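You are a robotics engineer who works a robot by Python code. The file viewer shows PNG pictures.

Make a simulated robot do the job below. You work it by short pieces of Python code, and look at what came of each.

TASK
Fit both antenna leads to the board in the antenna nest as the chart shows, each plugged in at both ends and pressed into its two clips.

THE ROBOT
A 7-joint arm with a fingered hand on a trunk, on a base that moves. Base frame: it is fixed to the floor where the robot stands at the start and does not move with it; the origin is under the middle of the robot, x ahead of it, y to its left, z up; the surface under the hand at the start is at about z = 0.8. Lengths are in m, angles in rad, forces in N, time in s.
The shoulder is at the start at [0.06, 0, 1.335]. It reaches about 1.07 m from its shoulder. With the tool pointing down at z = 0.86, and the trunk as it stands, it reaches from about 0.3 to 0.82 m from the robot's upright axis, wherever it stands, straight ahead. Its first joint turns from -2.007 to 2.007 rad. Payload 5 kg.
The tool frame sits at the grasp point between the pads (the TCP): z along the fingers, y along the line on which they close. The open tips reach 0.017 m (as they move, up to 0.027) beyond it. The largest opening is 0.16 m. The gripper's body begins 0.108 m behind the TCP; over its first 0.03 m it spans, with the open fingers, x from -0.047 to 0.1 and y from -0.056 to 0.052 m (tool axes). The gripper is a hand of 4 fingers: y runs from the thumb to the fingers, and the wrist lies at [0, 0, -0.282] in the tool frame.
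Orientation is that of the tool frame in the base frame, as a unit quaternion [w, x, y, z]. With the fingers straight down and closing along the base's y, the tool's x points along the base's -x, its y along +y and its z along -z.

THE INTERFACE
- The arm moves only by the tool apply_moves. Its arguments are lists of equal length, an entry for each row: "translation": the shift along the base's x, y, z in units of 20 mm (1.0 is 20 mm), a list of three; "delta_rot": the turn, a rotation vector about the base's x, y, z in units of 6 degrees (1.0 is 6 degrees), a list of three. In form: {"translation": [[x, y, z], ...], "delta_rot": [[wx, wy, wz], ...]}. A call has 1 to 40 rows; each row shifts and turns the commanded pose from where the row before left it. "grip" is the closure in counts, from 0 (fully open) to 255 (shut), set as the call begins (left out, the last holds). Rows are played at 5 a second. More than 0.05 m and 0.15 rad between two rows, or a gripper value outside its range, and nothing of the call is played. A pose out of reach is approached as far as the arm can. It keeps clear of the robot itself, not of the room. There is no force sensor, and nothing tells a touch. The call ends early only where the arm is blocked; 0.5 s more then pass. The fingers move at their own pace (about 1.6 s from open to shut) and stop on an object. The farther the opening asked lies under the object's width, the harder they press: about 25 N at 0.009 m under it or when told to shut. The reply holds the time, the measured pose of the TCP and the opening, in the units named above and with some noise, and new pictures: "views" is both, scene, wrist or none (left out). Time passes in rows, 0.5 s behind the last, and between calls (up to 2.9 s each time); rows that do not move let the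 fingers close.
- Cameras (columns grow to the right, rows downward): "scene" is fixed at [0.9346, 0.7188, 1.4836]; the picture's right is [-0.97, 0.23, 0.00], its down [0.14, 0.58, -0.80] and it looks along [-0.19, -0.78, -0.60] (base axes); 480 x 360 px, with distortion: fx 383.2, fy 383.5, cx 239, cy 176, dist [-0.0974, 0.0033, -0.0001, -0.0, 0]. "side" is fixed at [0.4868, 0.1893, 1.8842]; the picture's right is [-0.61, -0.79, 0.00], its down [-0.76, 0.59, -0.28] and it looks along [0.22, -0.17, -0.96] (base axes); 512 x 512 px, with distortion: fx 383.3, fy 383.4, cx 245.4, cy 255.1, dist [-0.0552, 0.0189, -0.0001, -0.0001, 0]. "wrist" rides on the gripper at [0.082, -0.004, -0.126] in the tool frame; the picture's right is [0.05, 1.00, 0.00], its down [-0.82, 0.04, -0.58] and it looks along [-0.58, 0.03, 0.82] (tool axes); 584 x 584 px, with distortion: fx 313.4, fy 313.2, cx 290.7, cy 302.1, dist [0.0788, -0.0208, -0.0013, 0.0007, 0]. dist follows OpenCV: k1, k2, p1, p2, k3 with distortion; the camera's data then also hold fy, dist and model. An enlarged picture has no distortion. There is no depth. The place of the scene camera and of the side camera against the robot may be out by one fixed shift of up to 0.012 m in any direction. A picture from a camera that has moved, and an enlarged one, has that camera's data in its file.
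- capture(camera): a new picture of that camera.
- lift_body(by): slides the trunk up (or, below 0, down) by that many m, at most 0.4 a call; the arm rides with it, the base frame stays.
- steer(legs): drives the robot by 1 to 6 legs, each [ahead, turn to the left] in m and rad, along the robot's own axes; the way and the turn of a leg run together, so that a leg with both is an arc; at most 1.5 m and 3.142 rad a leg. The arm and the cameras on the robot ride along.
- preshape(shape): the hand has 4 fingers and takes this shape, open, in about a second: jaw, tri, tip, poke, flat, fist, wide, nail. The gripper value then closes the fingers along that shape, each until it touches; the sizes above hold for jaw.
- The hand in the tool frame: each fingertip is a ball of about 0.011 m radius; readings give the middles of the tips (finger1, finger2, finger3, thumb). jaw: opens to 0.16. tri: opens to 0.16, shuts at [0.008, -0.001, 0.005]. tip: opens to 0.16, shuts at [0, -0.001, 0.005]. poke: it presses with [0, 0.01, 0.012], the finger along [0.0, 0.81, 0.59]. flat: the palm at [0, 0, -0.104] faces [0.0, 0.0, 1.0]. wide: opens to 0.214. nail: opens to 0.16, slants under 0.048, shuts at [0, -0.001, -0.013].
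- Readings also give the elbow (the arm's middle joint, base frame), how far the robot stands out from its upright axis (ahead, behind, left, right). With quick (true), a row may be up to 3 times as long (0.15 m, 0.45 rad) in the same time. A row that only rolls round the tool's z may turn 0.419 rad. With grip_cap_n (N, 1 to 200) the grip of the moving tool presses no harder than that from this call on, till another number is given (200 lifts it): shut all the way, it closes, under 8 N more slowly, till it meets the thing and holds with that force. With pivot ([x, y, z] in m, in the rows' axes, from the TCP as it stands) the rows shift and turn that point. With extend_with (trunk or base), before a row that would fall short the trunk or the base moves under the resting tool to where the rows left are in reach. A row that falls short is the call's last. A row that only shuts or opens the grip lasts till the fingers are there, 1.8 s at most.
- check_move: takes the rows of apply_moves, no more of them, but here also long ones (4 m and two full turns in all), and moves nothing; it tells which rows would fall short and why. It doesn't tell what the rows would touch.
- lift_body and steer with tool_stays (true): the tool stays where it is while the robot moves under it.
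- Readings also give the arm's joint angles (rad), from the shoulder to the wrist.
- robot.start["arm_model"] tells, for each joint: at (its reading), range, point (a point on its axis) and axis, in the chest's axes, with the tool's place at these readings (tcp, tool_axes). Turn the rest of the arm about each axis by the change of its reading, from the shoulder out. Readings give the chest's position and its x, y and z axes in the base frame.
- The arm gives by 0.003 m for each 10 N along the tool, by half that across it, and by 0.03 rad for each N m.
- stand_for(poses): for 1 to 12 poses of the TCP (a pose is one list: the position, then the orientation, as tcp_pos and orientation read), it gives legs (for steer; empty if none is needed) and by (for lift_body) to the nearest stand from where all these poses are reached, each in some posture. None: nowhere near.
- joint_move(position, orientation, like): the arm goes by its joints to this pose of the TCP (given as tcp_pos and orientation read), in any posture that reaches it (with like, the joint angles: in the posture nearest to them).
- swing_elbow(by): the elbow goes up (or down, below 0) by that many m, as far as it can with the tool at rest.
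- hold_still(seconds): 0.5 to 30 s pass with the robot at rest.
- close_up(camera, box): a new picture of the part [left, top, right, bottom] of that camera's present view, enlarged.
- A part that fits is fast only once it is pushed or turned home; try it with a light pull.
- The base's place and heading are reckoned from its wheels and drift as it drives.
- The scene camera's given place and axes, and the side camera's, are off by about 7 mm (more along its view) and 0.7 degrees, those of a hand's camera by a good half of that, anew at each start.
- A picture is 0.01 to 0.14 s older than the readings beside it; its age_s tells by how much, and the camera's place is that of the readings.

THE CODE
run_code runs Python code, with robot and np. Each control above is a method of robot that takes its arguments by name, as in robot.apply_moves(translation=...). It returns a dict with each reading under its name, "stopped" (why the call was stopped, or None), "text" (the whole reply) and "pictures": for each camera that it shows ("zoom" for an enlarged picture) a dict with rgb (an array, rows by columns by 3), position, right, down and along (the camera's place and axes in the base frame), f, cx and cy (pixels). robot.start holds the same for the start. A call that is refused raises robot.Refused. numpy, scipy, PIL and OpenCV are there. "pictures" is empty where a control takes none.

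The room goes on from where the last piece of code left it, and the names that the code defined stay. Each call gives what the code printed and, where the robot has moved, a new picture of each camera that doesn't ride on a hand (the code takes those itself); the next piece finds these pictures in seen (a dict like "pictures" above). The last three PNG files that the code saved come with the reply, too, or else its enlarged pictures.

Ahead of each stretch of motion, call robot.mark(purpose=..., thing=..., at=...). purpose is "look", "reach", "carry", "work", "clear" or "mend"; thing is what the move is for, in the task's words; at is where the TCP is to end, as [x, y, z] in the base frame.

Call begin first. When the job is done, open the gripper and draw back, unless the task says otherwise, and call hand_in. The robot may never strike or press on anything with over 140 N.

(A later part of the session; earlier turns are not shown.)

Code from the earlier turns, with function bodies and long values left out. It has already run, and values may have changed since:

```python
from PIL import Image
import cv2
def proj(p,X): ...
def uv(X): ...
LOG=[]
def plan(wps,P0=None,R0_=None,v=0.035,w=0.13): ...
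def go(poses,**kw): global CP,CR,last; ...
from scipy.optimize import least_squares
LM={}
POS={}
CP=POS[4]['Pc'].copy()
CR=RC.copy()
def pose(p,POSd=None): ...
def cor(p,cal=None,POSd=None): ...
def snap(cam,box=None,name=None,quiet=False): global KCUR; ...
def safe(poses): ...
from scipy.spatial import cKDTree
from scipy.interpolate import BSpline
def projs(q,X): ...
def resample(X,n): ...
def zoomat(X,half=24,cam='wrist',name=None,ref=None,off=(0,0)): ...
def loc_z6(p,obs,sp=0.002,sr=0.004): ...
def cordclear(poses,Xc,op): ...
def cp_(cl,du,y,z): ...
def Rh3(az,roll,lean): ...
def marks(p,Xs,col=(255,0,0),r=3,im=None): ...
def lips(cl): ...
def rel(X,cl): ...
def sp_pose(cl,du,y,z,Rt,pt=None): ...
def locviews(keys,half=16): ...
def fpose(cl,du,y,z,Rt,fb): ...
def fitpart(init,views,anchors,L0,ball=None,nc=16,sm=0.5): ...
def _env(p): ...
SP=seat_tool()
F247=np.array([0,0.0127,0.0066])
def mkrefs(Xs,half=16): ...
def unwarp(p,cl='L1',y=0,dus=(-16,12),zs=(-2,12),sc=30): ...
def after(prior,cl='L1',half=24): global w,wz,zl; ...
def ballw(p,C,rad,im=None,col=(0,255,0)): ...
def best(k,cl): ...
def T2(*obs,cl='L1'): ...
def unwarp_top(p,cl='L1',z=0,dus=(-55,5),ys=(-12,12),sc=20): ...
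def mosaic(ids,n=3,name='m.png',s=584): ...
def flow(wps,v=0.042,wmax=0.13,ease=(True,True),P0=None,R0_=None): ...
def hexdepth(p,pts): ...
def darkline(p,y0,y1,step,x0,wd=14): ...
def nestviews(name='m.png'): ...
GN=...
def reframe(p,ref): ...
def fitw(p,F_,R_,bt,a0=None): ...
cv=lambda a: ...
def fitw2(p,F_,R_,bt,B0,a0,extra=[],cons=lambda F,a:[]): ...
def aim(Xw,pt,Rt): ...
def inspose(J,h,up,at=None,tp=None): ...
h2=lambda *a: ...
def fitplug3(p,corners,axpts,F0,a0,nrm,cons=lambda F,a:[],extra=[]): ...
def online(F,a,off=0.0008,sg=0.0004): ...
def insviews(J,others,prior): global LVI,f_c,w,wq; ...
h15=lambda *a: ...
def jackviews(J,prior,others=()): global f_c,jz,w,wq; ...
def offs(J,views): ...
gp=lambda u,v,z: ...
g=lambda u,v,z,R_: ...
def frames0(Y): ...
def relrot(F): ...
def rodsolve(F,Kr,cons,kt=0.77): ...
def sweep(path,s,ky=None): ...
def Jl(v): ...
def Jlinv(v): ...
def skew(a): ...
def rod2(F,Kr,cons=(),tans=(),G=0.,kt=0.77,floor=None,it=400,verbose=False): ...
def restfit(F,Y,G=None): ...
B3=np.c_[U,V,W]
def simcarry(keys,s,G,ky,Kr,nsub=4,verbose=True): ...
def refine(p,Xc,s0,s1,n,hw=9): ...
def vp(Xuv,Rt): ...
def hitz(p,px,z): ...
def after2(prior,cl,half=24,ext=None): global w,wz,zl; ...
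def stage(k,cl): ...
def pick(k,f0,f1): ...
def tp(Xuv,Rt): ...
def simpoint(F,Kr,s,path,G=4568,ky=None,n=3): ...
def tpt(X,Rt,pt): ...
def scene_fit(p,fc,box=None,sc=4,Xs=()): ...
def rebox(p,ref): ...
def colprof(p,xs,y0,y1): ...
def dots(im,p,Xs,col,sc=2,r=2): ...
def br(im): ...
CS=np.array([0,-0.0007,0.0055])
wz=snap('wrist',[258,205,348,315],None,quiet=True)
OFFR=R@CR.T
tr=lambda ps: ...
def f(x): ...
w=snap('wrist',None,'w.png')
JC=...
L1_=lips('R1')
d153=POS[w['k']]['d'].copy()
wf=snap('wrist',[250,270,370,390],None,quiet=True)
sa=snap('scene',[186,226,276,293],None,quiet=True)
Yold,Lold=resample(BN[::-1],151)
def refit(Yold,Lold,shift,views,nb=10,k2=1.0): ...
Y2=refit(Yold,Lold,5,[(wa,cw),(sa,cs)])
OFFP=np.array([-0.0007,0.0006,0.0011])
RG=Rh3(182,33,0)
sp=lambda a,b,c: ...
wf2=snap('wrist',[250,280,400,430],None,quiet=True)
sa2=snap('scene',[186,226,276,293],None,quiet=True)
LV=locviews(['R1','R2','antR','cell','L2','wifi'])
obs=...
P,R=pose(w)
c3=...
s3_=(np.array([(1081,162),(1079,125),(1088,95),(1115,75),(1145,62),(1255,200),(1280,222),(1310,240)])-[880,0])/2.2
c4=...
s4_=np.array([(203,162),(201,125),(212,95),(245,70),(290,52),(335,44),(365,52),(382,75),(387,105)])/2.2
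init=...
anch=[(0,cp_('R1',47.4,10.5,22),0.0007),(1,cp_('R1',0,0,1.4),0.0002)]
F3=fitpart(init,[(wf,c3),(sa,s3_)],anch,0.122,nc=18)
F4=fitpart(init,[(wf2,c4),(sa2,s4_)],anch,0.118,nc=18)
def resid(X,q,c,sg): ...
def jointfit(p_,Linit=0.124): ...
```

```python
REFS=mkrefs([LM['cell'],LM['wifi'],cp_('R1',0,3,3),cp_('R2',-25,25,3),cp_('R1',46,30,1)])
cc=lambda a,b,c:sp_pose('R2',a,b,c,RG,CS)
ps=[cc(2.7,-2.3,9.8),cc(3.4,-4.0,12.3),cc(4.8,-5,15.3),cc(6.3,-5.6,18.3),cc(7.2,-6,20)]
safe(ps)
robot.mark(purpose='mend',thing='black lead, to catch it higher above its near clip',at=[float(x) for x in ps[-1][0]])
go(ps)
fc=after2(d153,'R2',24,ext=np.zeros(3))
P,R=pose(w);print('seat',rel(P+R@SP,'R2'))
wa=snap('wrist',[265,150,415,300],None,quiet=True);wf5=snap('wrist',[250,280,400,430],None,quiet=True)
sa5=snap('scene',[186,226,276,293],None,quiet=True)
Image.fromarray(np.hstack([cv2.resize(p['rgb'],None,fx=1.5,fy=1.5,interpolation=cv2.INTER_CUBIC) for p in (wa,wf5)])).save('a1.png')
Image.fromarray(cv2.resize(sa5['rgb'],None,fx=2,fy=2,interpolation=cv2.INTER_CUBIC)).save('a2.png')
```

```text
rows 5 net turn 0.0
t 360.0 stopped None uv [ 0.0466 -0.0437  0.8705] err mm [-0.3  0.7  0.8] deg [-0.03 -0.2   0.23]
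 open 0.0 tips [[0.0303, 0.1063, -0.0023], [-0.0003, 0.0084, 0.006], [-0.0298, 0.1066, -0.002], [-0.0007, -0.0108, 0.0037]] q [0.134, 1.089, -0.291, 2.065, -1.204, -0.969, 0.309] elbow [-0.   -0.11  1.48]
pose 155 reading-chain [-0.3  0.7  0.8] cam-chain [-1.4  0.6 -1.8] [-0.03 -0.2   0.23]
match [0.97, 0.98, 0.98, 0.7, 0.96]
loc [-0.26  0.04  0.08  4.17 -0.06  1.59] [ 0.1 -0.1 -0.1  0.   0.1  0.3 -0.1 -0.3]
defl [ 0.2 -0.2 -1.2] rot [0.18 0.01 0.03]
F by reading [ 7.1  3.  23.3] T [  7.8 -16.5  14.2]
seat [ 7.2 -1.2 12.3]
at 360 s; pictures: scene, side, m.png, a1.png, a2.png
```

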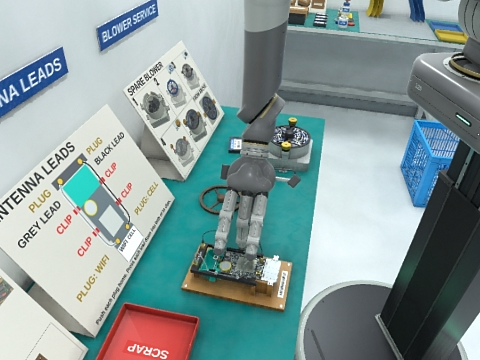

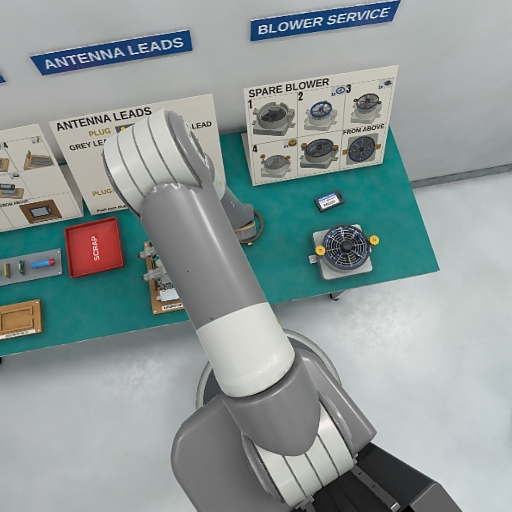

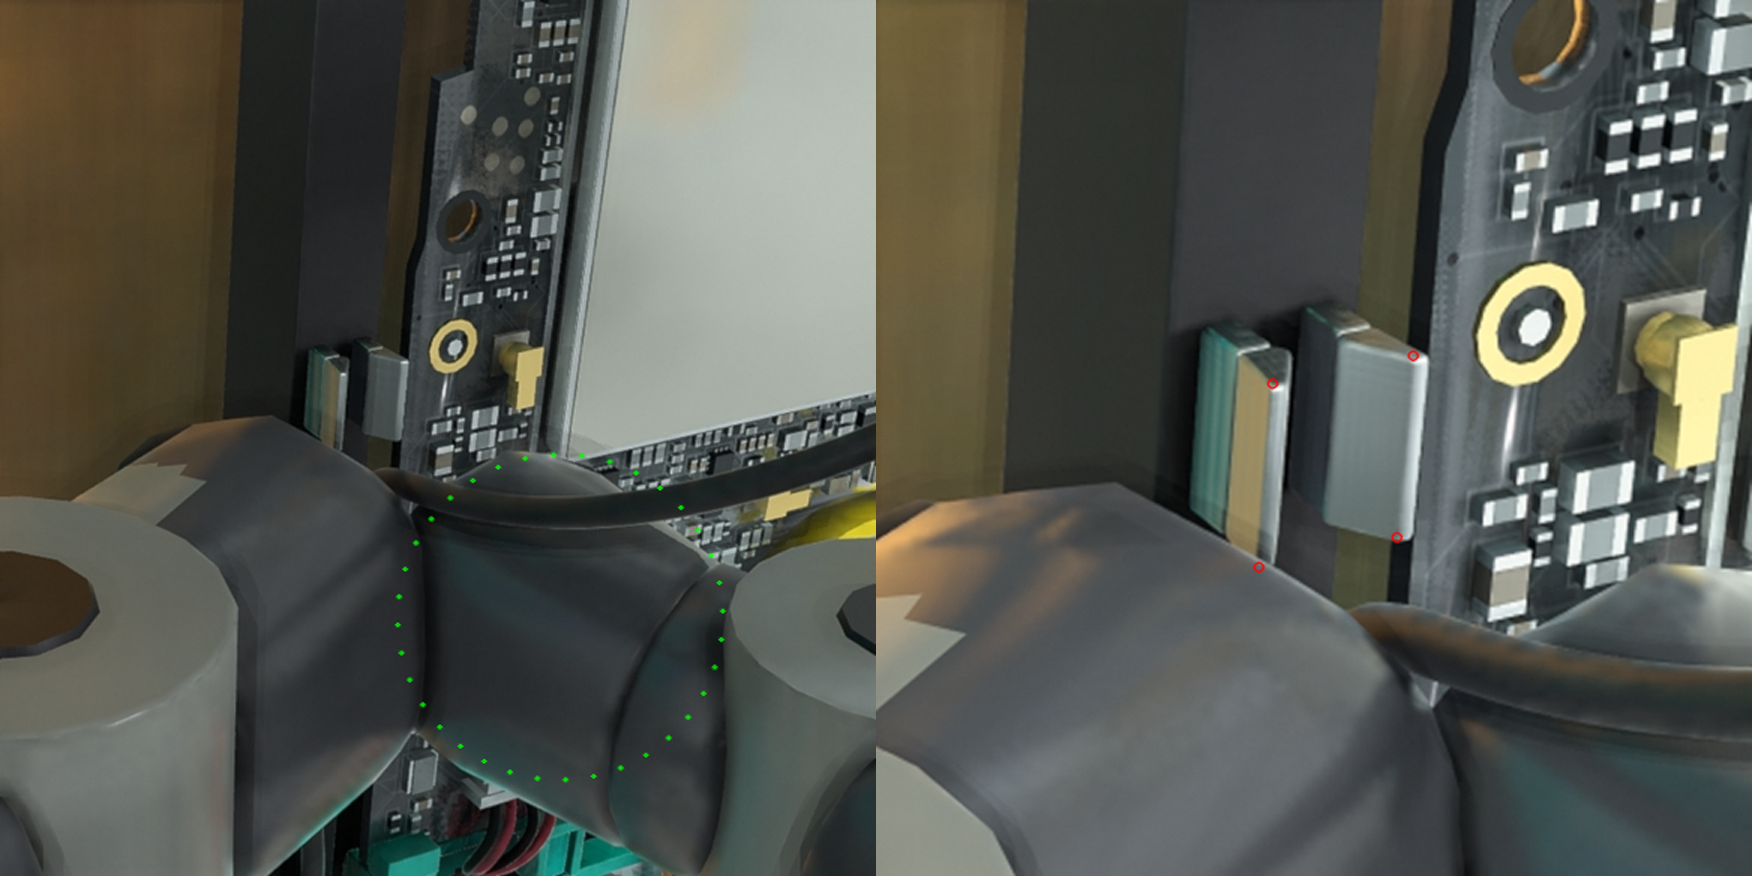

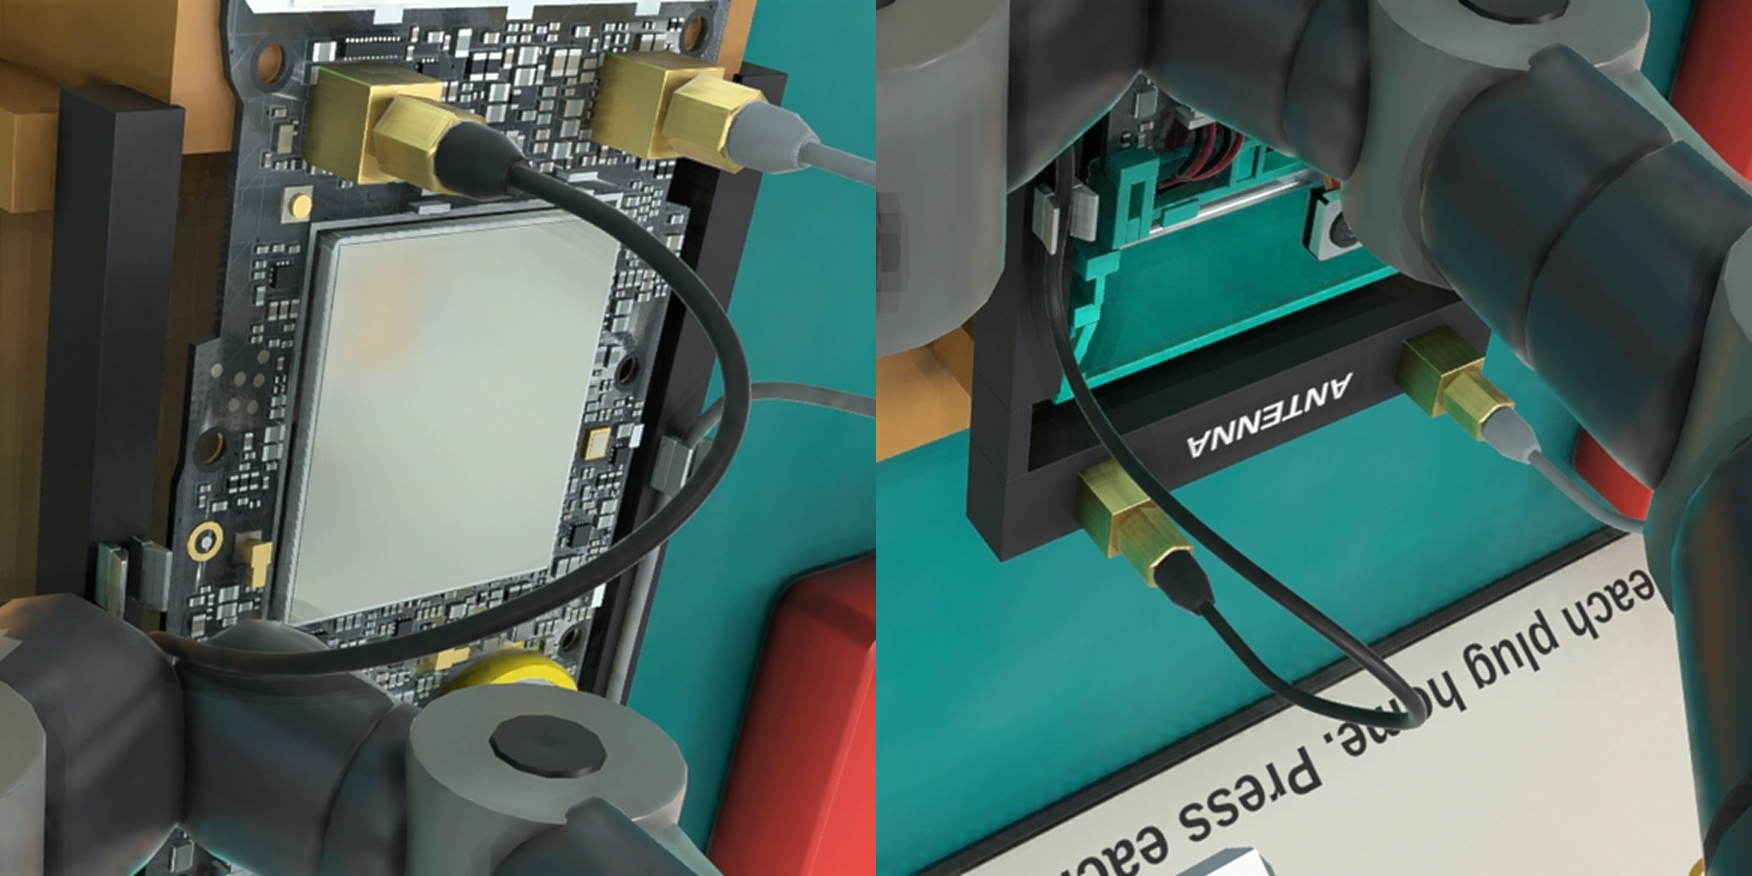

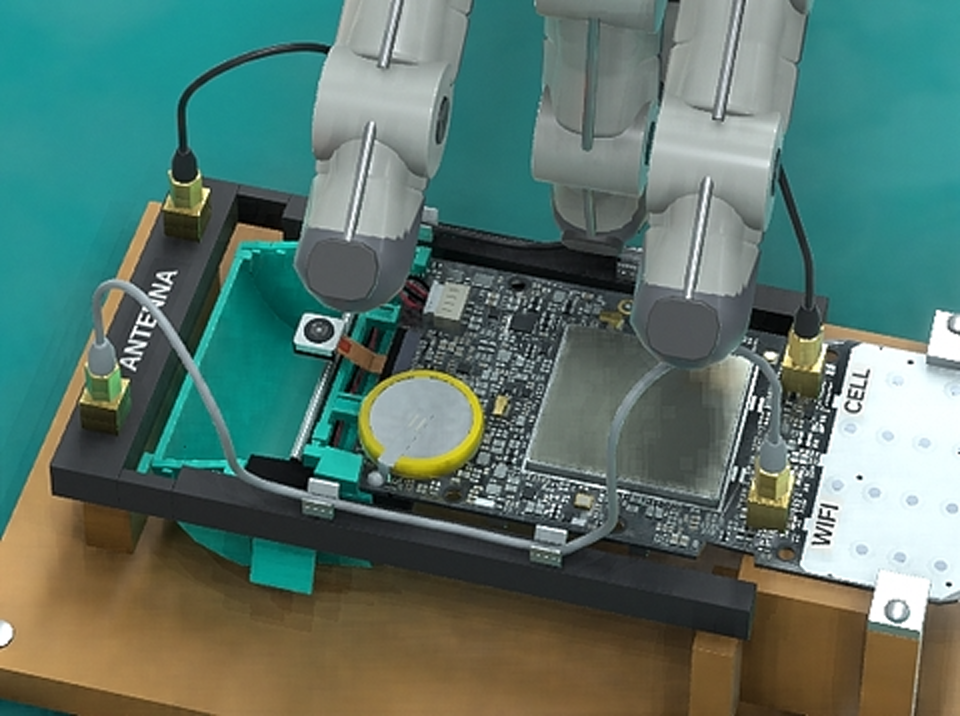

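```python
d155=POS[w['k']]['d'].copy()
cw=np.array([(525,177),(570,197),(620,227),(670,270),(710,322),(733,380),(730,435),(705,485),(660,530),(600,568),(530,603),(460,631),(400,649),(340,659),(280,661),(230,657),(190,649),(162,640)])/1.5
cs=np.array([(809,300),(807,255),(797,215),(781,175),(560,246),(535,251),(500,249),(470,243),(445,235)])/2
P,R=pose(w)
for sh in (1,2.5,4):
    Y3=refit(Y2,Lold,sh,[(wa,cw),(sa5,cs)],nb=12,k2=0.6)
    T_=(Y3-P)@R*1e3
    dF=np.linalg.norm(T_-np.array([0,8.0,6.8]),axis=1)-10.4-0.9;dT=np.linalg.norm(T_-np.array([0,-11.3,3.7]),axis=1)-12.2-0.9
    print(sh,'gap F',dF.min().round(1),dF.argmin(),'gap T',dT.min().round(1),dT.argmin())
    for i in range(30,76,5): print('  ',i,rel(Y3[i],'R2'),T_[i].round(1))
Y3=refit(Y2,Lold,2,[(wa,cw),(sa5,cs)],nb=12,k2=0.6)
Image.fromarray(np.hstack([cv2.resize(marks(p,Y3[::5],r=2),(876,876)) for p in (wa,sa5)])).save('m.png')
```

```text
rms 0.83 16.3
1 gap F 0.4 54 gap T 1.4 52
   30 [16.1  0.8  2.3] [-8.9 -4.1 23. ]
   35 [11.4  0.3  3.8] [-4.2 -3.5 21.5]
   40 [ 7.  -0.5  6.2] [ 0.2 -2.8 19.2]
   45 [ 3.4 -1.8  9.4] [ 3.8 -2.  15.9]
   50 [ 0.8 -3.3 13.4] [ 6.6 -1.  11.8]
   55 [-1.3 -4.8 17.7] [8.7 0.2 7.4]
   60 [-3.1 -6.2 22.1] [10.5  1.5  2.9]
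   65 [-4.9 -7.4 26.6] [12.4  3.  -1.4]
   70 [-7.  -8.2 31.1] [14.5  4.8 -5.6]
   75 [-9.1 -8.6 35.6] [16.6  7.  -9.5]
rms 0.91 19.0
2.5 gap F 0.2 55 gap T 1.5 52
   30 [16.5  0.9  2.1] [-9.4 -4.1 23.2]
   35 [11.8  0.4  3.6] [-4.6 -3.6 21.8]
   40 [ 7.4 -0.4  5.9] [-0.2 -2.9 19.5]
   45 [ 3.8 -1.5  9.1] [ 3.5 -2.  16.3]
   50 [ 1. -3. 13.] [ 6.3 -0.9 12.2]
   55 [-1.  -4.5 17.3] [8.4 0.2 7.8]
   60 [-2.8 -5.8 21.8] [10.2  1.6  3.4]
   65 [-4.7 -7.  26.3] [12.2  3.1 -1. ]
   70 [-6.8 -7.9 30.7] [14.2  4.9 -5.1]
   75 [-8.9 -8.3 35.2] [16.4  7.1 -9.1]
rms 1.08 27.5
4 gap F -0.1 56 gap T 1.5 53
   30 [17.5  0.8  1.5] [-10.3  -4.6  23.5]
   35 [12.7  0.4  2.9] [-5.5 -4.  22.3]
   40 [ 8.3 -0.3  5.1] [-1.  -3.2 20.2]
   45 [ 4.5 -1.3  8.3] [ 2.7 -2.3 17. ]
   50 [ 1.7 -2.6 12.2] [ 5.6 -1.1 13.1]
   55 [-0.4 -4.  16.5] [7.8 0.1 8.8]
   60 [-2.3 -5.3 20.9] [9.7 1.5 4.4]
   65 [-4.2 -6.4 25.4] [11.7  3.1  0.1]
   70 [-6.3 -7.2 29.9] [13.7  4.9 -4.1]
   75 [-8.4 -7.6 34.4] [15.9  7.1 -8. ]
rms 0.91 19.0
at 360 s; pictures: m.png
```

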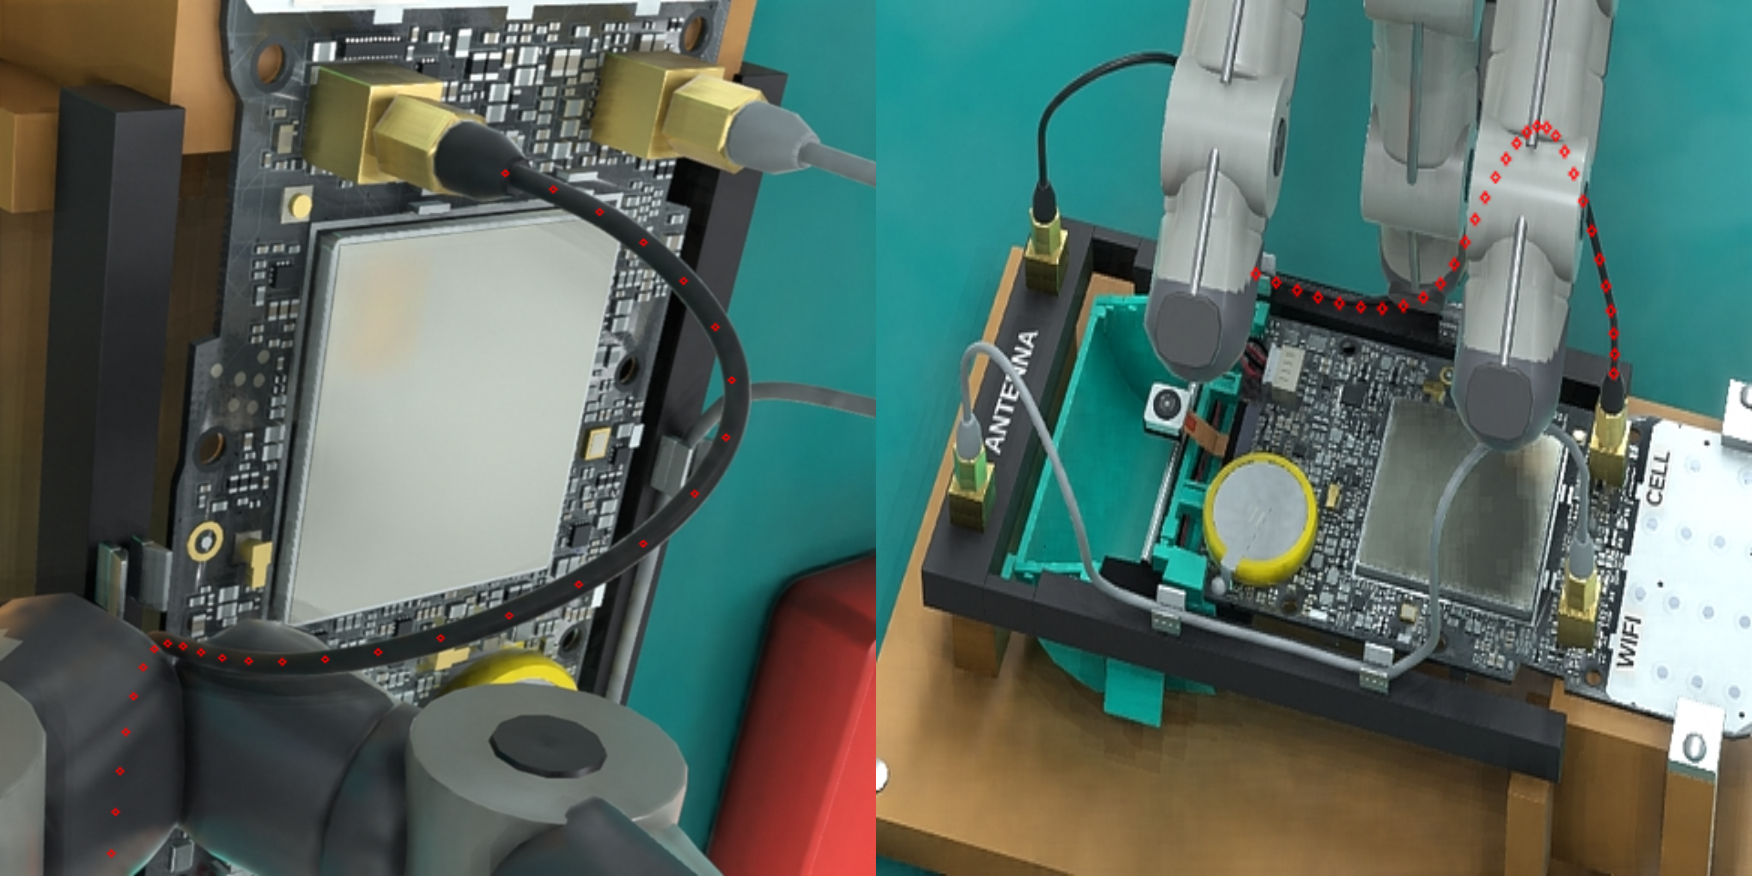

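```python
q=cor(wz);P,R=pose(wz)
for yy in (-2,-1,0): print(yy,(proj(q,P+R@np.array([0.004,yy*1e-3,-0.001]))*1.5).round(0),(proj(q,P+R@np.array([0.0,yy*1e-3,0.0137]))*1.5).round(0))
SPn=np.array([0,-0.001,0.0137])
sp=lambda a,b,c:sp_pose('R2',a,b,c,RG,SPn)
print(rel(CP+OFFP+OFFR@CR@SPn,'R2'))
way=[sp(6.6,-2.2,14.0),sp(5.3,-2.2,13.2)]+plan([sp(3.6,-1.7,11.2),sp(1.0,-0.6,7.2),sp(-0.4,0.3,3.8),sp(-0.9,0.9,1.2),sp(-1.0,1.1,-1.0)],P0=sp(5.3,-2.2,13.2)[0],R0_=sp(5.3,-2.2,13.2)[1],v=0.0017)
safe(way);cordclear(tr(way),GN,0.0)
robot.mark(purpose='mend',thing='black lead back into its near clip',at=[float(x) for x in way[-1][0]])
go(way)
fc=after2(d155,'R2',24,ext=B3@np.array([0,-0.0015,0.003]))
P,R=pose(w);print('seat',rel(P+R@SPn,'R2'))
wf6=snap('wrist',[250,280,400,430],None,quiet=True);z1=zoomat(cp_('R1',0,0,3),16)
Image.fromarray(np.hstack([cv2.resize(p,None,fx=1.5,fy=1.5,interpolation=cv2.INTER_CUBIC) for p in (marks(z1,lips('R1')),wf6['rgb'])])).save('a1.png')
```

```text
-2 [383. 619.] [381. 556.]
-1 [399. 619.] [396. 557.]
0 [416. 620.] [411. 557.]
[ 7.1 -1.8 13. ]
rows 14 net turn 0.0
cord clearance {'f1': (0.0044, 13)}
t 363.2 stopped None uv [ 0.0384 -0.043   0.8613] err mm [-1.4 -1.3  5.5] deg [ 0.04 -0.52  0.01]
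 open 0.0 tips [[0.0303, 0.1063, -0.0023], [-0.0009, 0.0075, 0.0064], [-0.0306, 0.1059, -0.0009], [-0.0003, -0.0087, 0.003]] q [0.14, 1.112, -0.279, 2.072, -1.168, -0.967, 0.267] elbow [ 0.   -0.11  1.48]
pose 156 reading-chain [-1.4 -1.3  5.5] cam-chain [-2.9 -0.7  4.9] [ 0.04 -0.52  0.01]
match [0.99, 0.99, 0.98, 0.78, 0.97]
loc [ -1.32  -0.2    2.33  -3.18  -9.63 -11.37] [ -6.5  11.1  -2.9   6.1  -1.9   6.3  11.4 -23.2   0.3  -0.4]
defl [-0.8 -1.7  3.3] rot [ 0.18 -0.77 -0.76]
F by reading [-1.8  3.9 13. ] T [ -1.3 -13.7   6.5]
seat [-1.5 -0.6  2.3]
at 363 s; pictures: scene, side, m.png, a1.png
```

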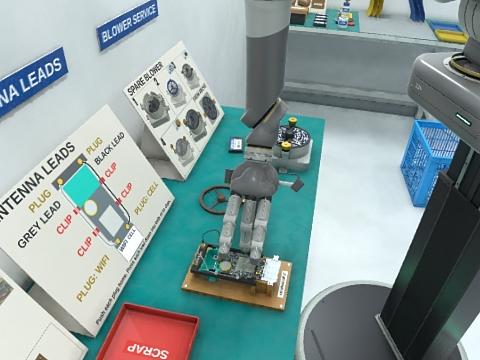

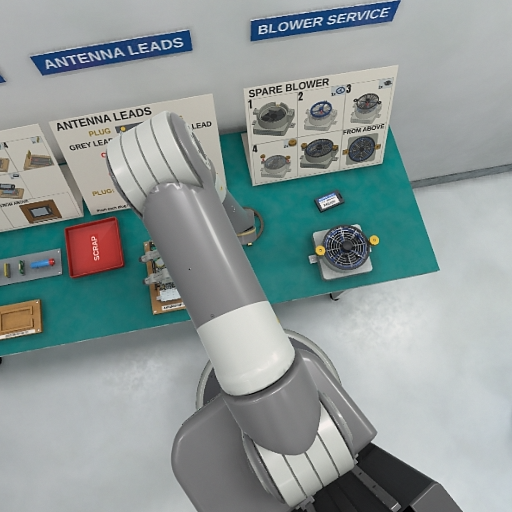

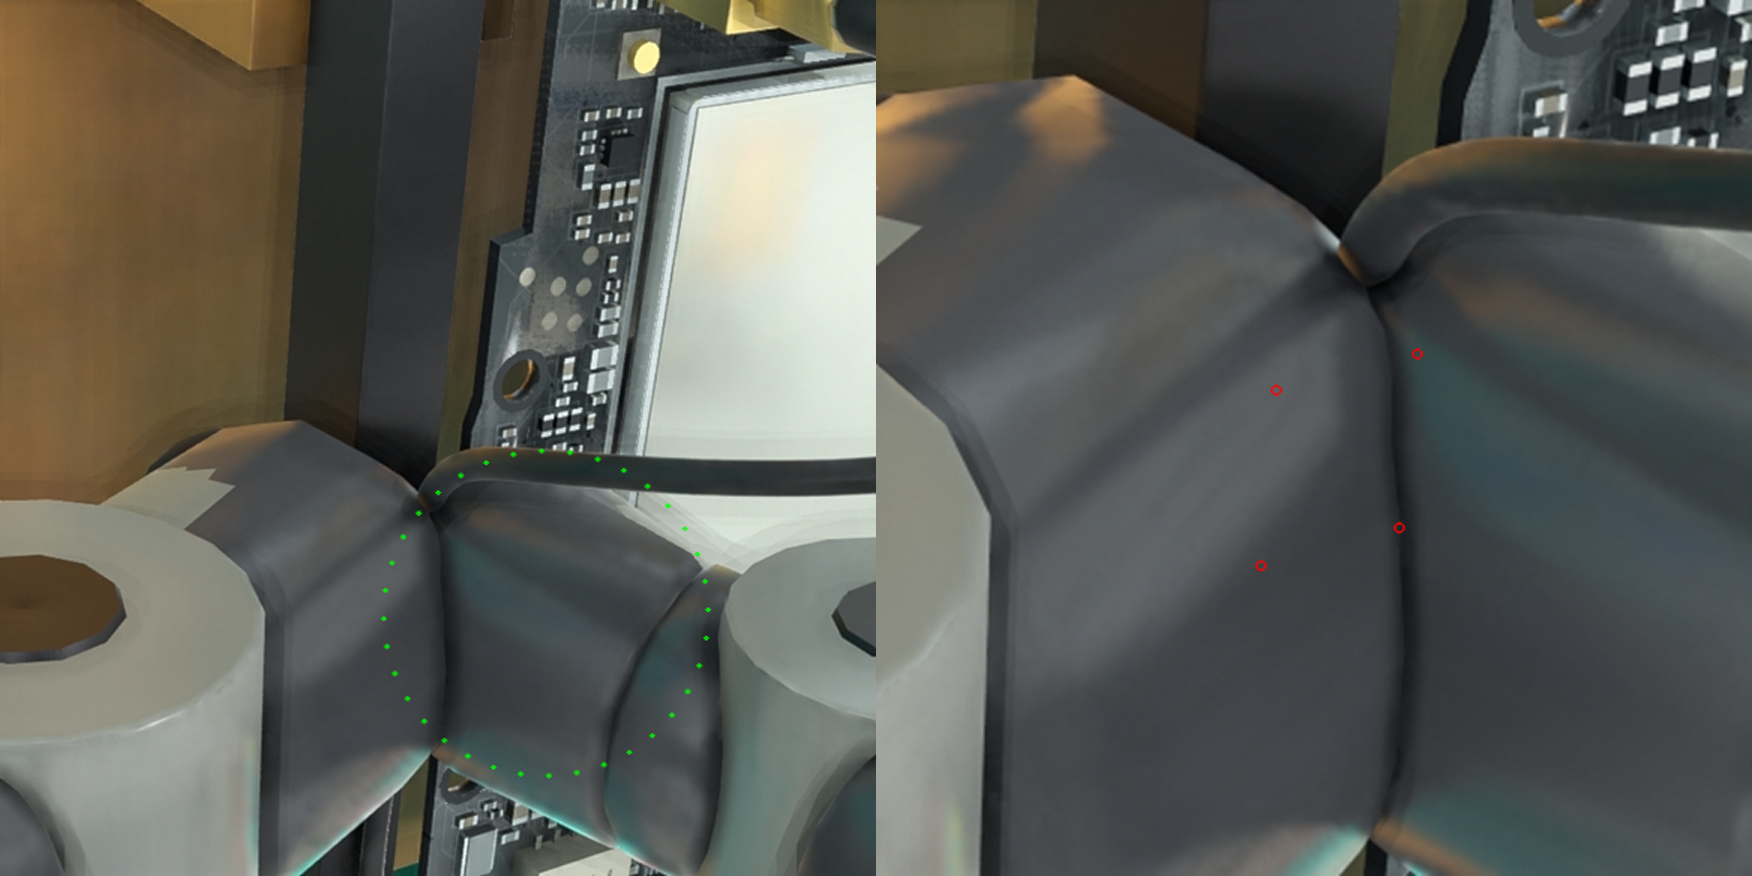

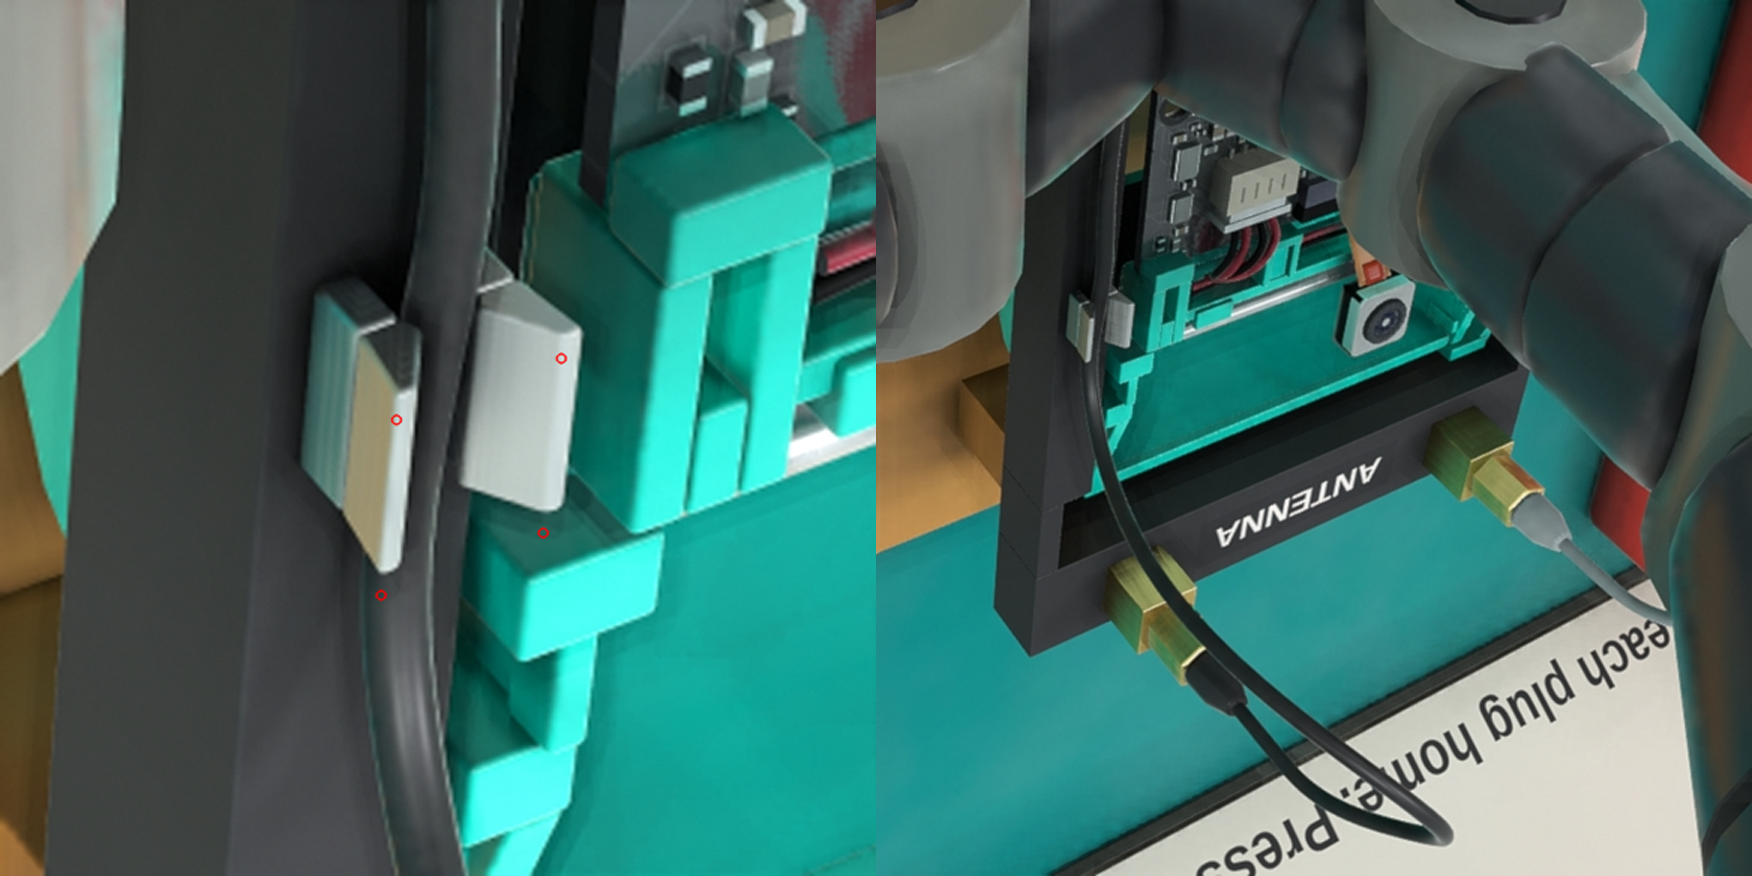

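```python
REFS=[REFS[i] for i in (0,1,2,4)]
fc=after2(d155,'R2',24,ext=B3@np.array([0,-0.0015,0.003]))
d156=POS[w['k']]['d'].copy()
P,R=pose(w);print('seat',rel(P+R@SPn,'R2'))
z2=zoomat(cp_('R2',0,0,3),45)
pts=[cp_('R2',d,0,3.0) for d in (-12,-9,-6,-3,0,3,6,9,12,15,18,21,24)]
im=marks(z2,pts,col=(0,255,0),r=2);im=marks(z2,lips('R2'),im=im)
Image.fromarray(cv2.resize(im,None,fx=2,fy=2,interpolation=cv2.INTER_CUBIC)).save('a1.png')
```

```text
match [0.99, 0.99, 0.98, 0.98]
loc [-0.75 -1.42  2.76  2.71 -2.21  1.56] [-0.1 -0.4 -0.1  0.3  0.2  0.2  0.  -0. ]
defl [ 0.3 -2.6  3.7] rot [ 0.29 -0.24 -0.02]
F by reading [-0.9  3.  13.5] T [ -0.2 -14.5   6.9]
seat [-0.7 -1.4  2.8]
at 363 s; pictures: m.png, a1.png
```

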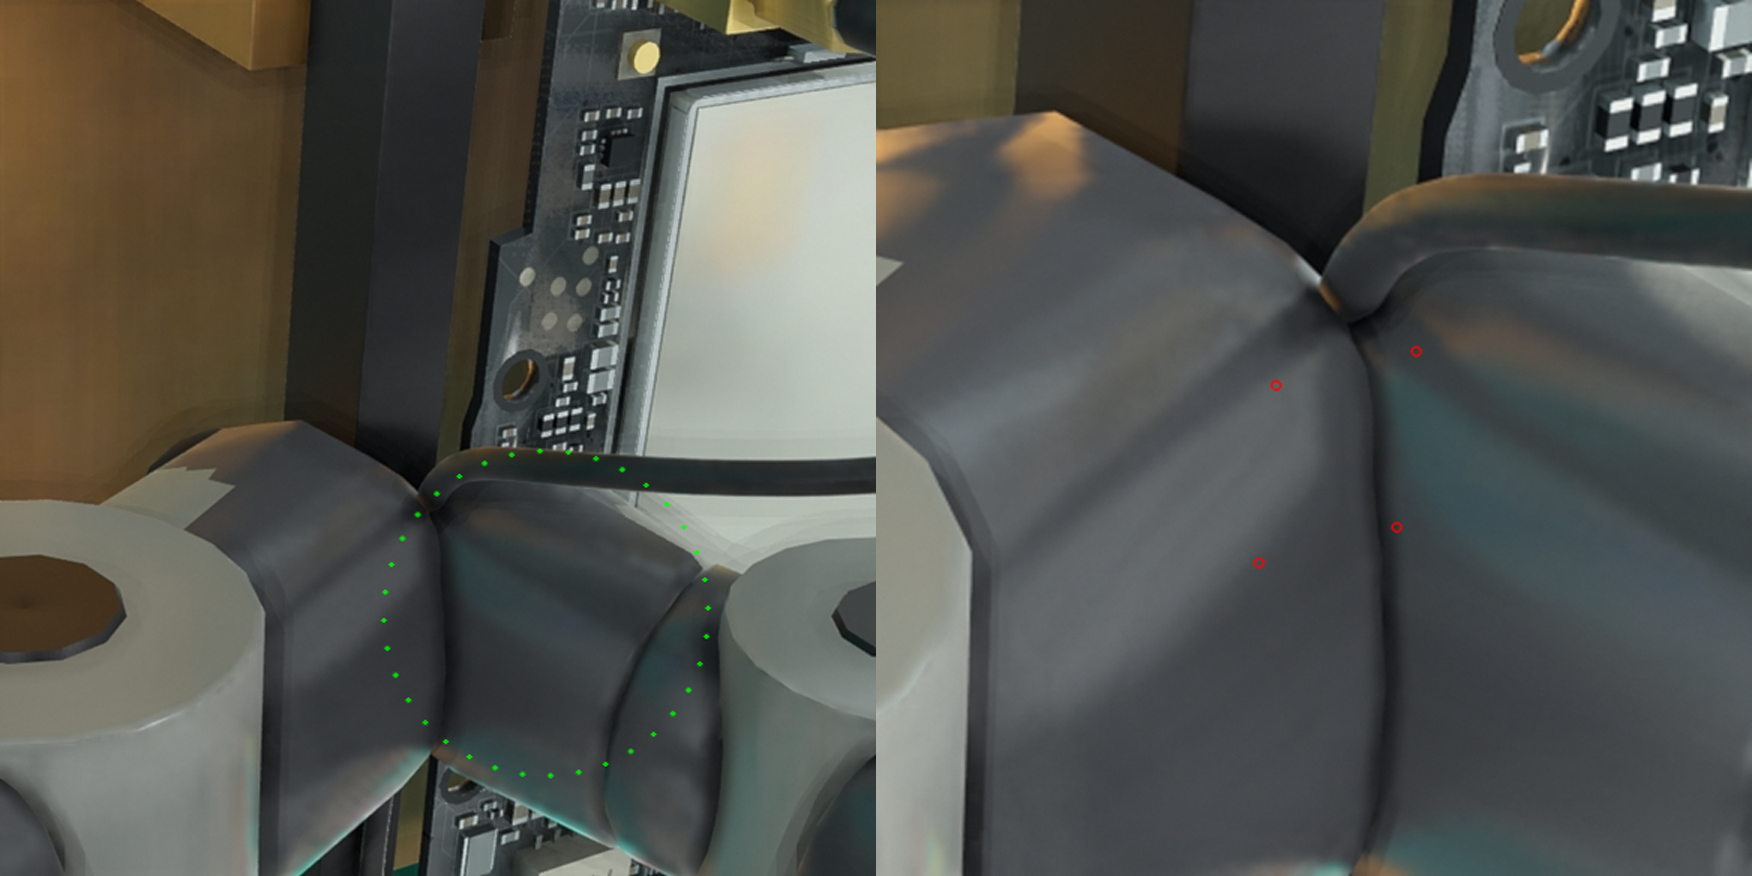

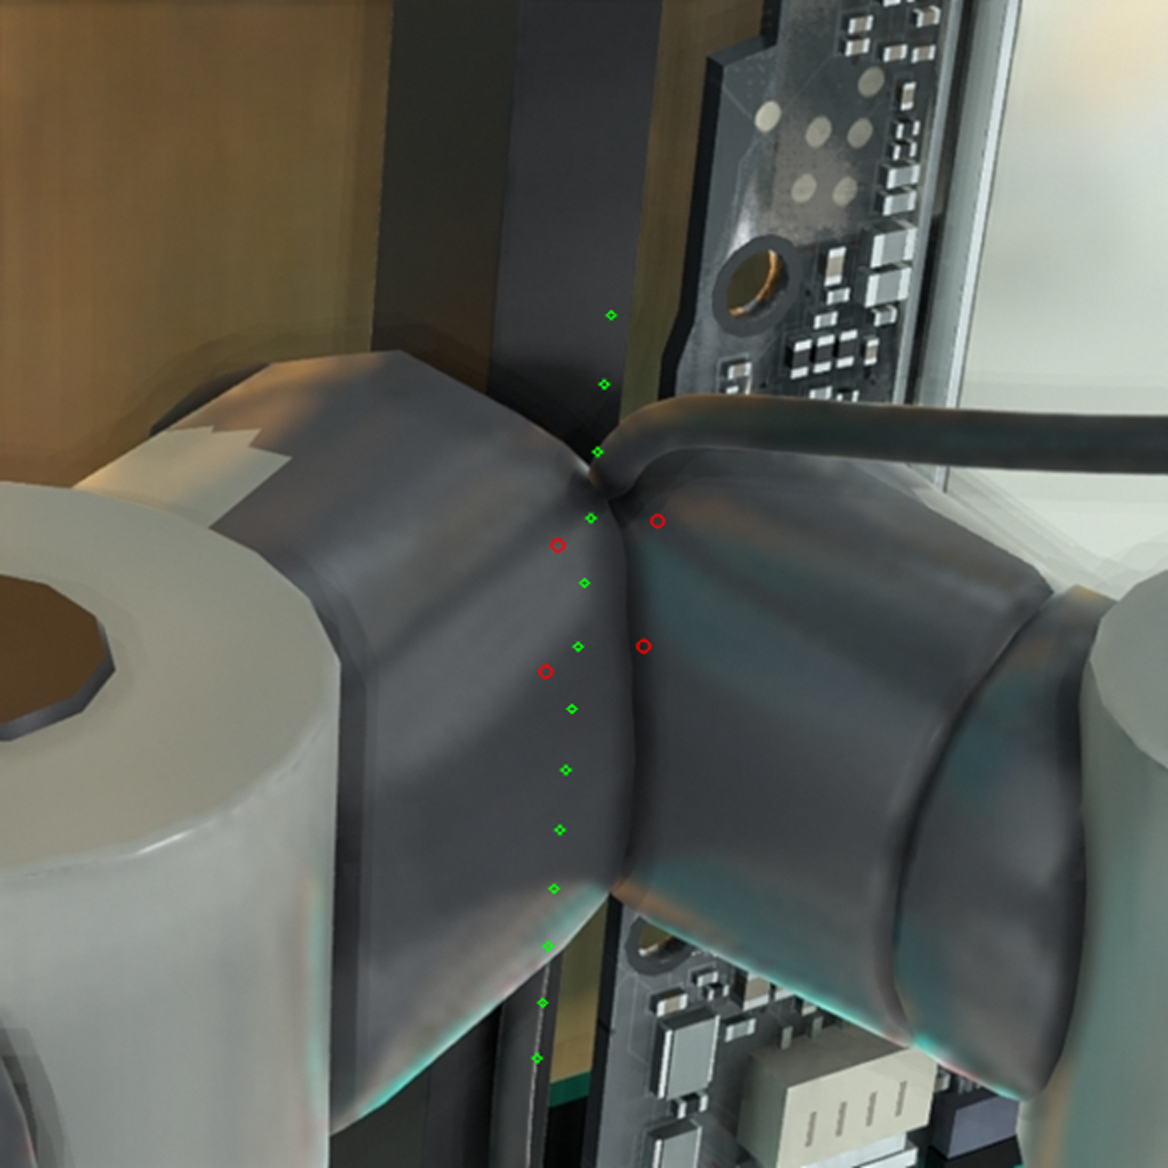

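```python
print(rel(CP+OFFP+OFFR@CR@F247,'R2'))
st1=[fpose('R2',-1.3,6.8,9.6,Rh3(182,37,0),F247),fpose('R2',-1.3,4.5,8.1,Rh3(182,41,0),F247)]
st2=[fpose('R2',a,b,c,Rh3(182,r,0),F247) for a,b,c,r in [(-1.2,2.7,7.3,43.5),(-1.2,1.3,6.9,47),(-1.2,0.1,6.7,51.5),(-1.2,-0.8,6.6,56),(-1.2,-1.5,6.6,60.5)]]
safe(st1+st2);cordclear(tr(st1+st2),GN,0.004)
robot.mark(purpose='work',thing='black lead into its near clip',at=[float(x) for x in st2[-1][0]])
go(st1)
go(st2,grip=247,grip_cap_n=18)
RG=Rh3(182,60.5,0)
REFS=[(X,LOG[i]) for X,i in ((LM['antR'],932),(LM['cell'],933),(LM['wifi'],934),(cp_('R1',0,0,3),935))]
print([(proj(cor(p),X)).round(0) for X,p in REFS])
fc=after2(POS[143]['d'].copy(),'R2',30,ext=B3@np.array([0,-0.001,0.0025]))
d157=POS[w['k']]['d'].copy()
z1=zoomat(cp_('R1',0,0,3),30);z2=zoomat(cp_('R2',0,0,3),45)
Image.fromarray(np.vstack([unwarp(z2,'R2',dus=(-18,22)),unwarp(z1,'R1',dus=(-20,20))])).save('u.png')
nestviews('n.png')
```

```text
[-1.3  8.7 12.4]
rows 7 net turn 27.5
cord clearance {'f1': (0.0032, 0)}
t 364.0 stopped None uv [ 0.0383 -0.0476  0.8567] err mm [-1.7 -1.8  7.2] deg [ 0.59 -0.35  0.37]
 open 0.0 tips [[0.0303, 0.1063, -0.0023], [0.0002, 0.0101, 0.0057], [-0.0297, 0.107, -0.0022], [0.0002, -0.0054, 0.0025]] q [0.267, 1.182, -0.241, 2.009, -1.194, -1.114, 0.271] elbow [ 0.02 -0.15  1.45]
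t 365.5 stopped None uv [ 0.0382 -0.0502  0.8468] err mm [-1.2 -0.5  3.3] deg [ 0.13 -0.26  0.37]
 open 0.0051 tips [[0.0303, 0.1253, -0.0146], [0.0003, 0.016, 0.008], [-0.0304, 0.1238, -0.0153], [-0.0011, -0.0152, 0.0049]] q [0.52, 1.381, -0.141, 1.813, -1.267, -1.412, 0.326] elbow [ 0.04 -0.24  1.38]
[array([295., 296.]), array([290., 299.]), array([298., 286.]), array([289., 293.])]
pose 157 reading-chain [-1.2 -0.5  3.3] cam-chain [-4.1 -1.8  2.3] [ 0.13 -0.26  0.37]
match [0.6, 0.99, 0.97, 0.82]
loc [-1.35 -1.62  1.93 -1.46 -4.27  0.85] [-0.6 -0.2  0.3  0.1  0.3  0.2]
defl [-0.3 -3.2  1.9] rot [ 0.14 -0.34  0.07]
F by reading [-1.7 -0.6 11.3] T [ -0.8 -20.3 -15.8]
at 365 s; pictures: scene, side, m.png, u.png, n.png
```

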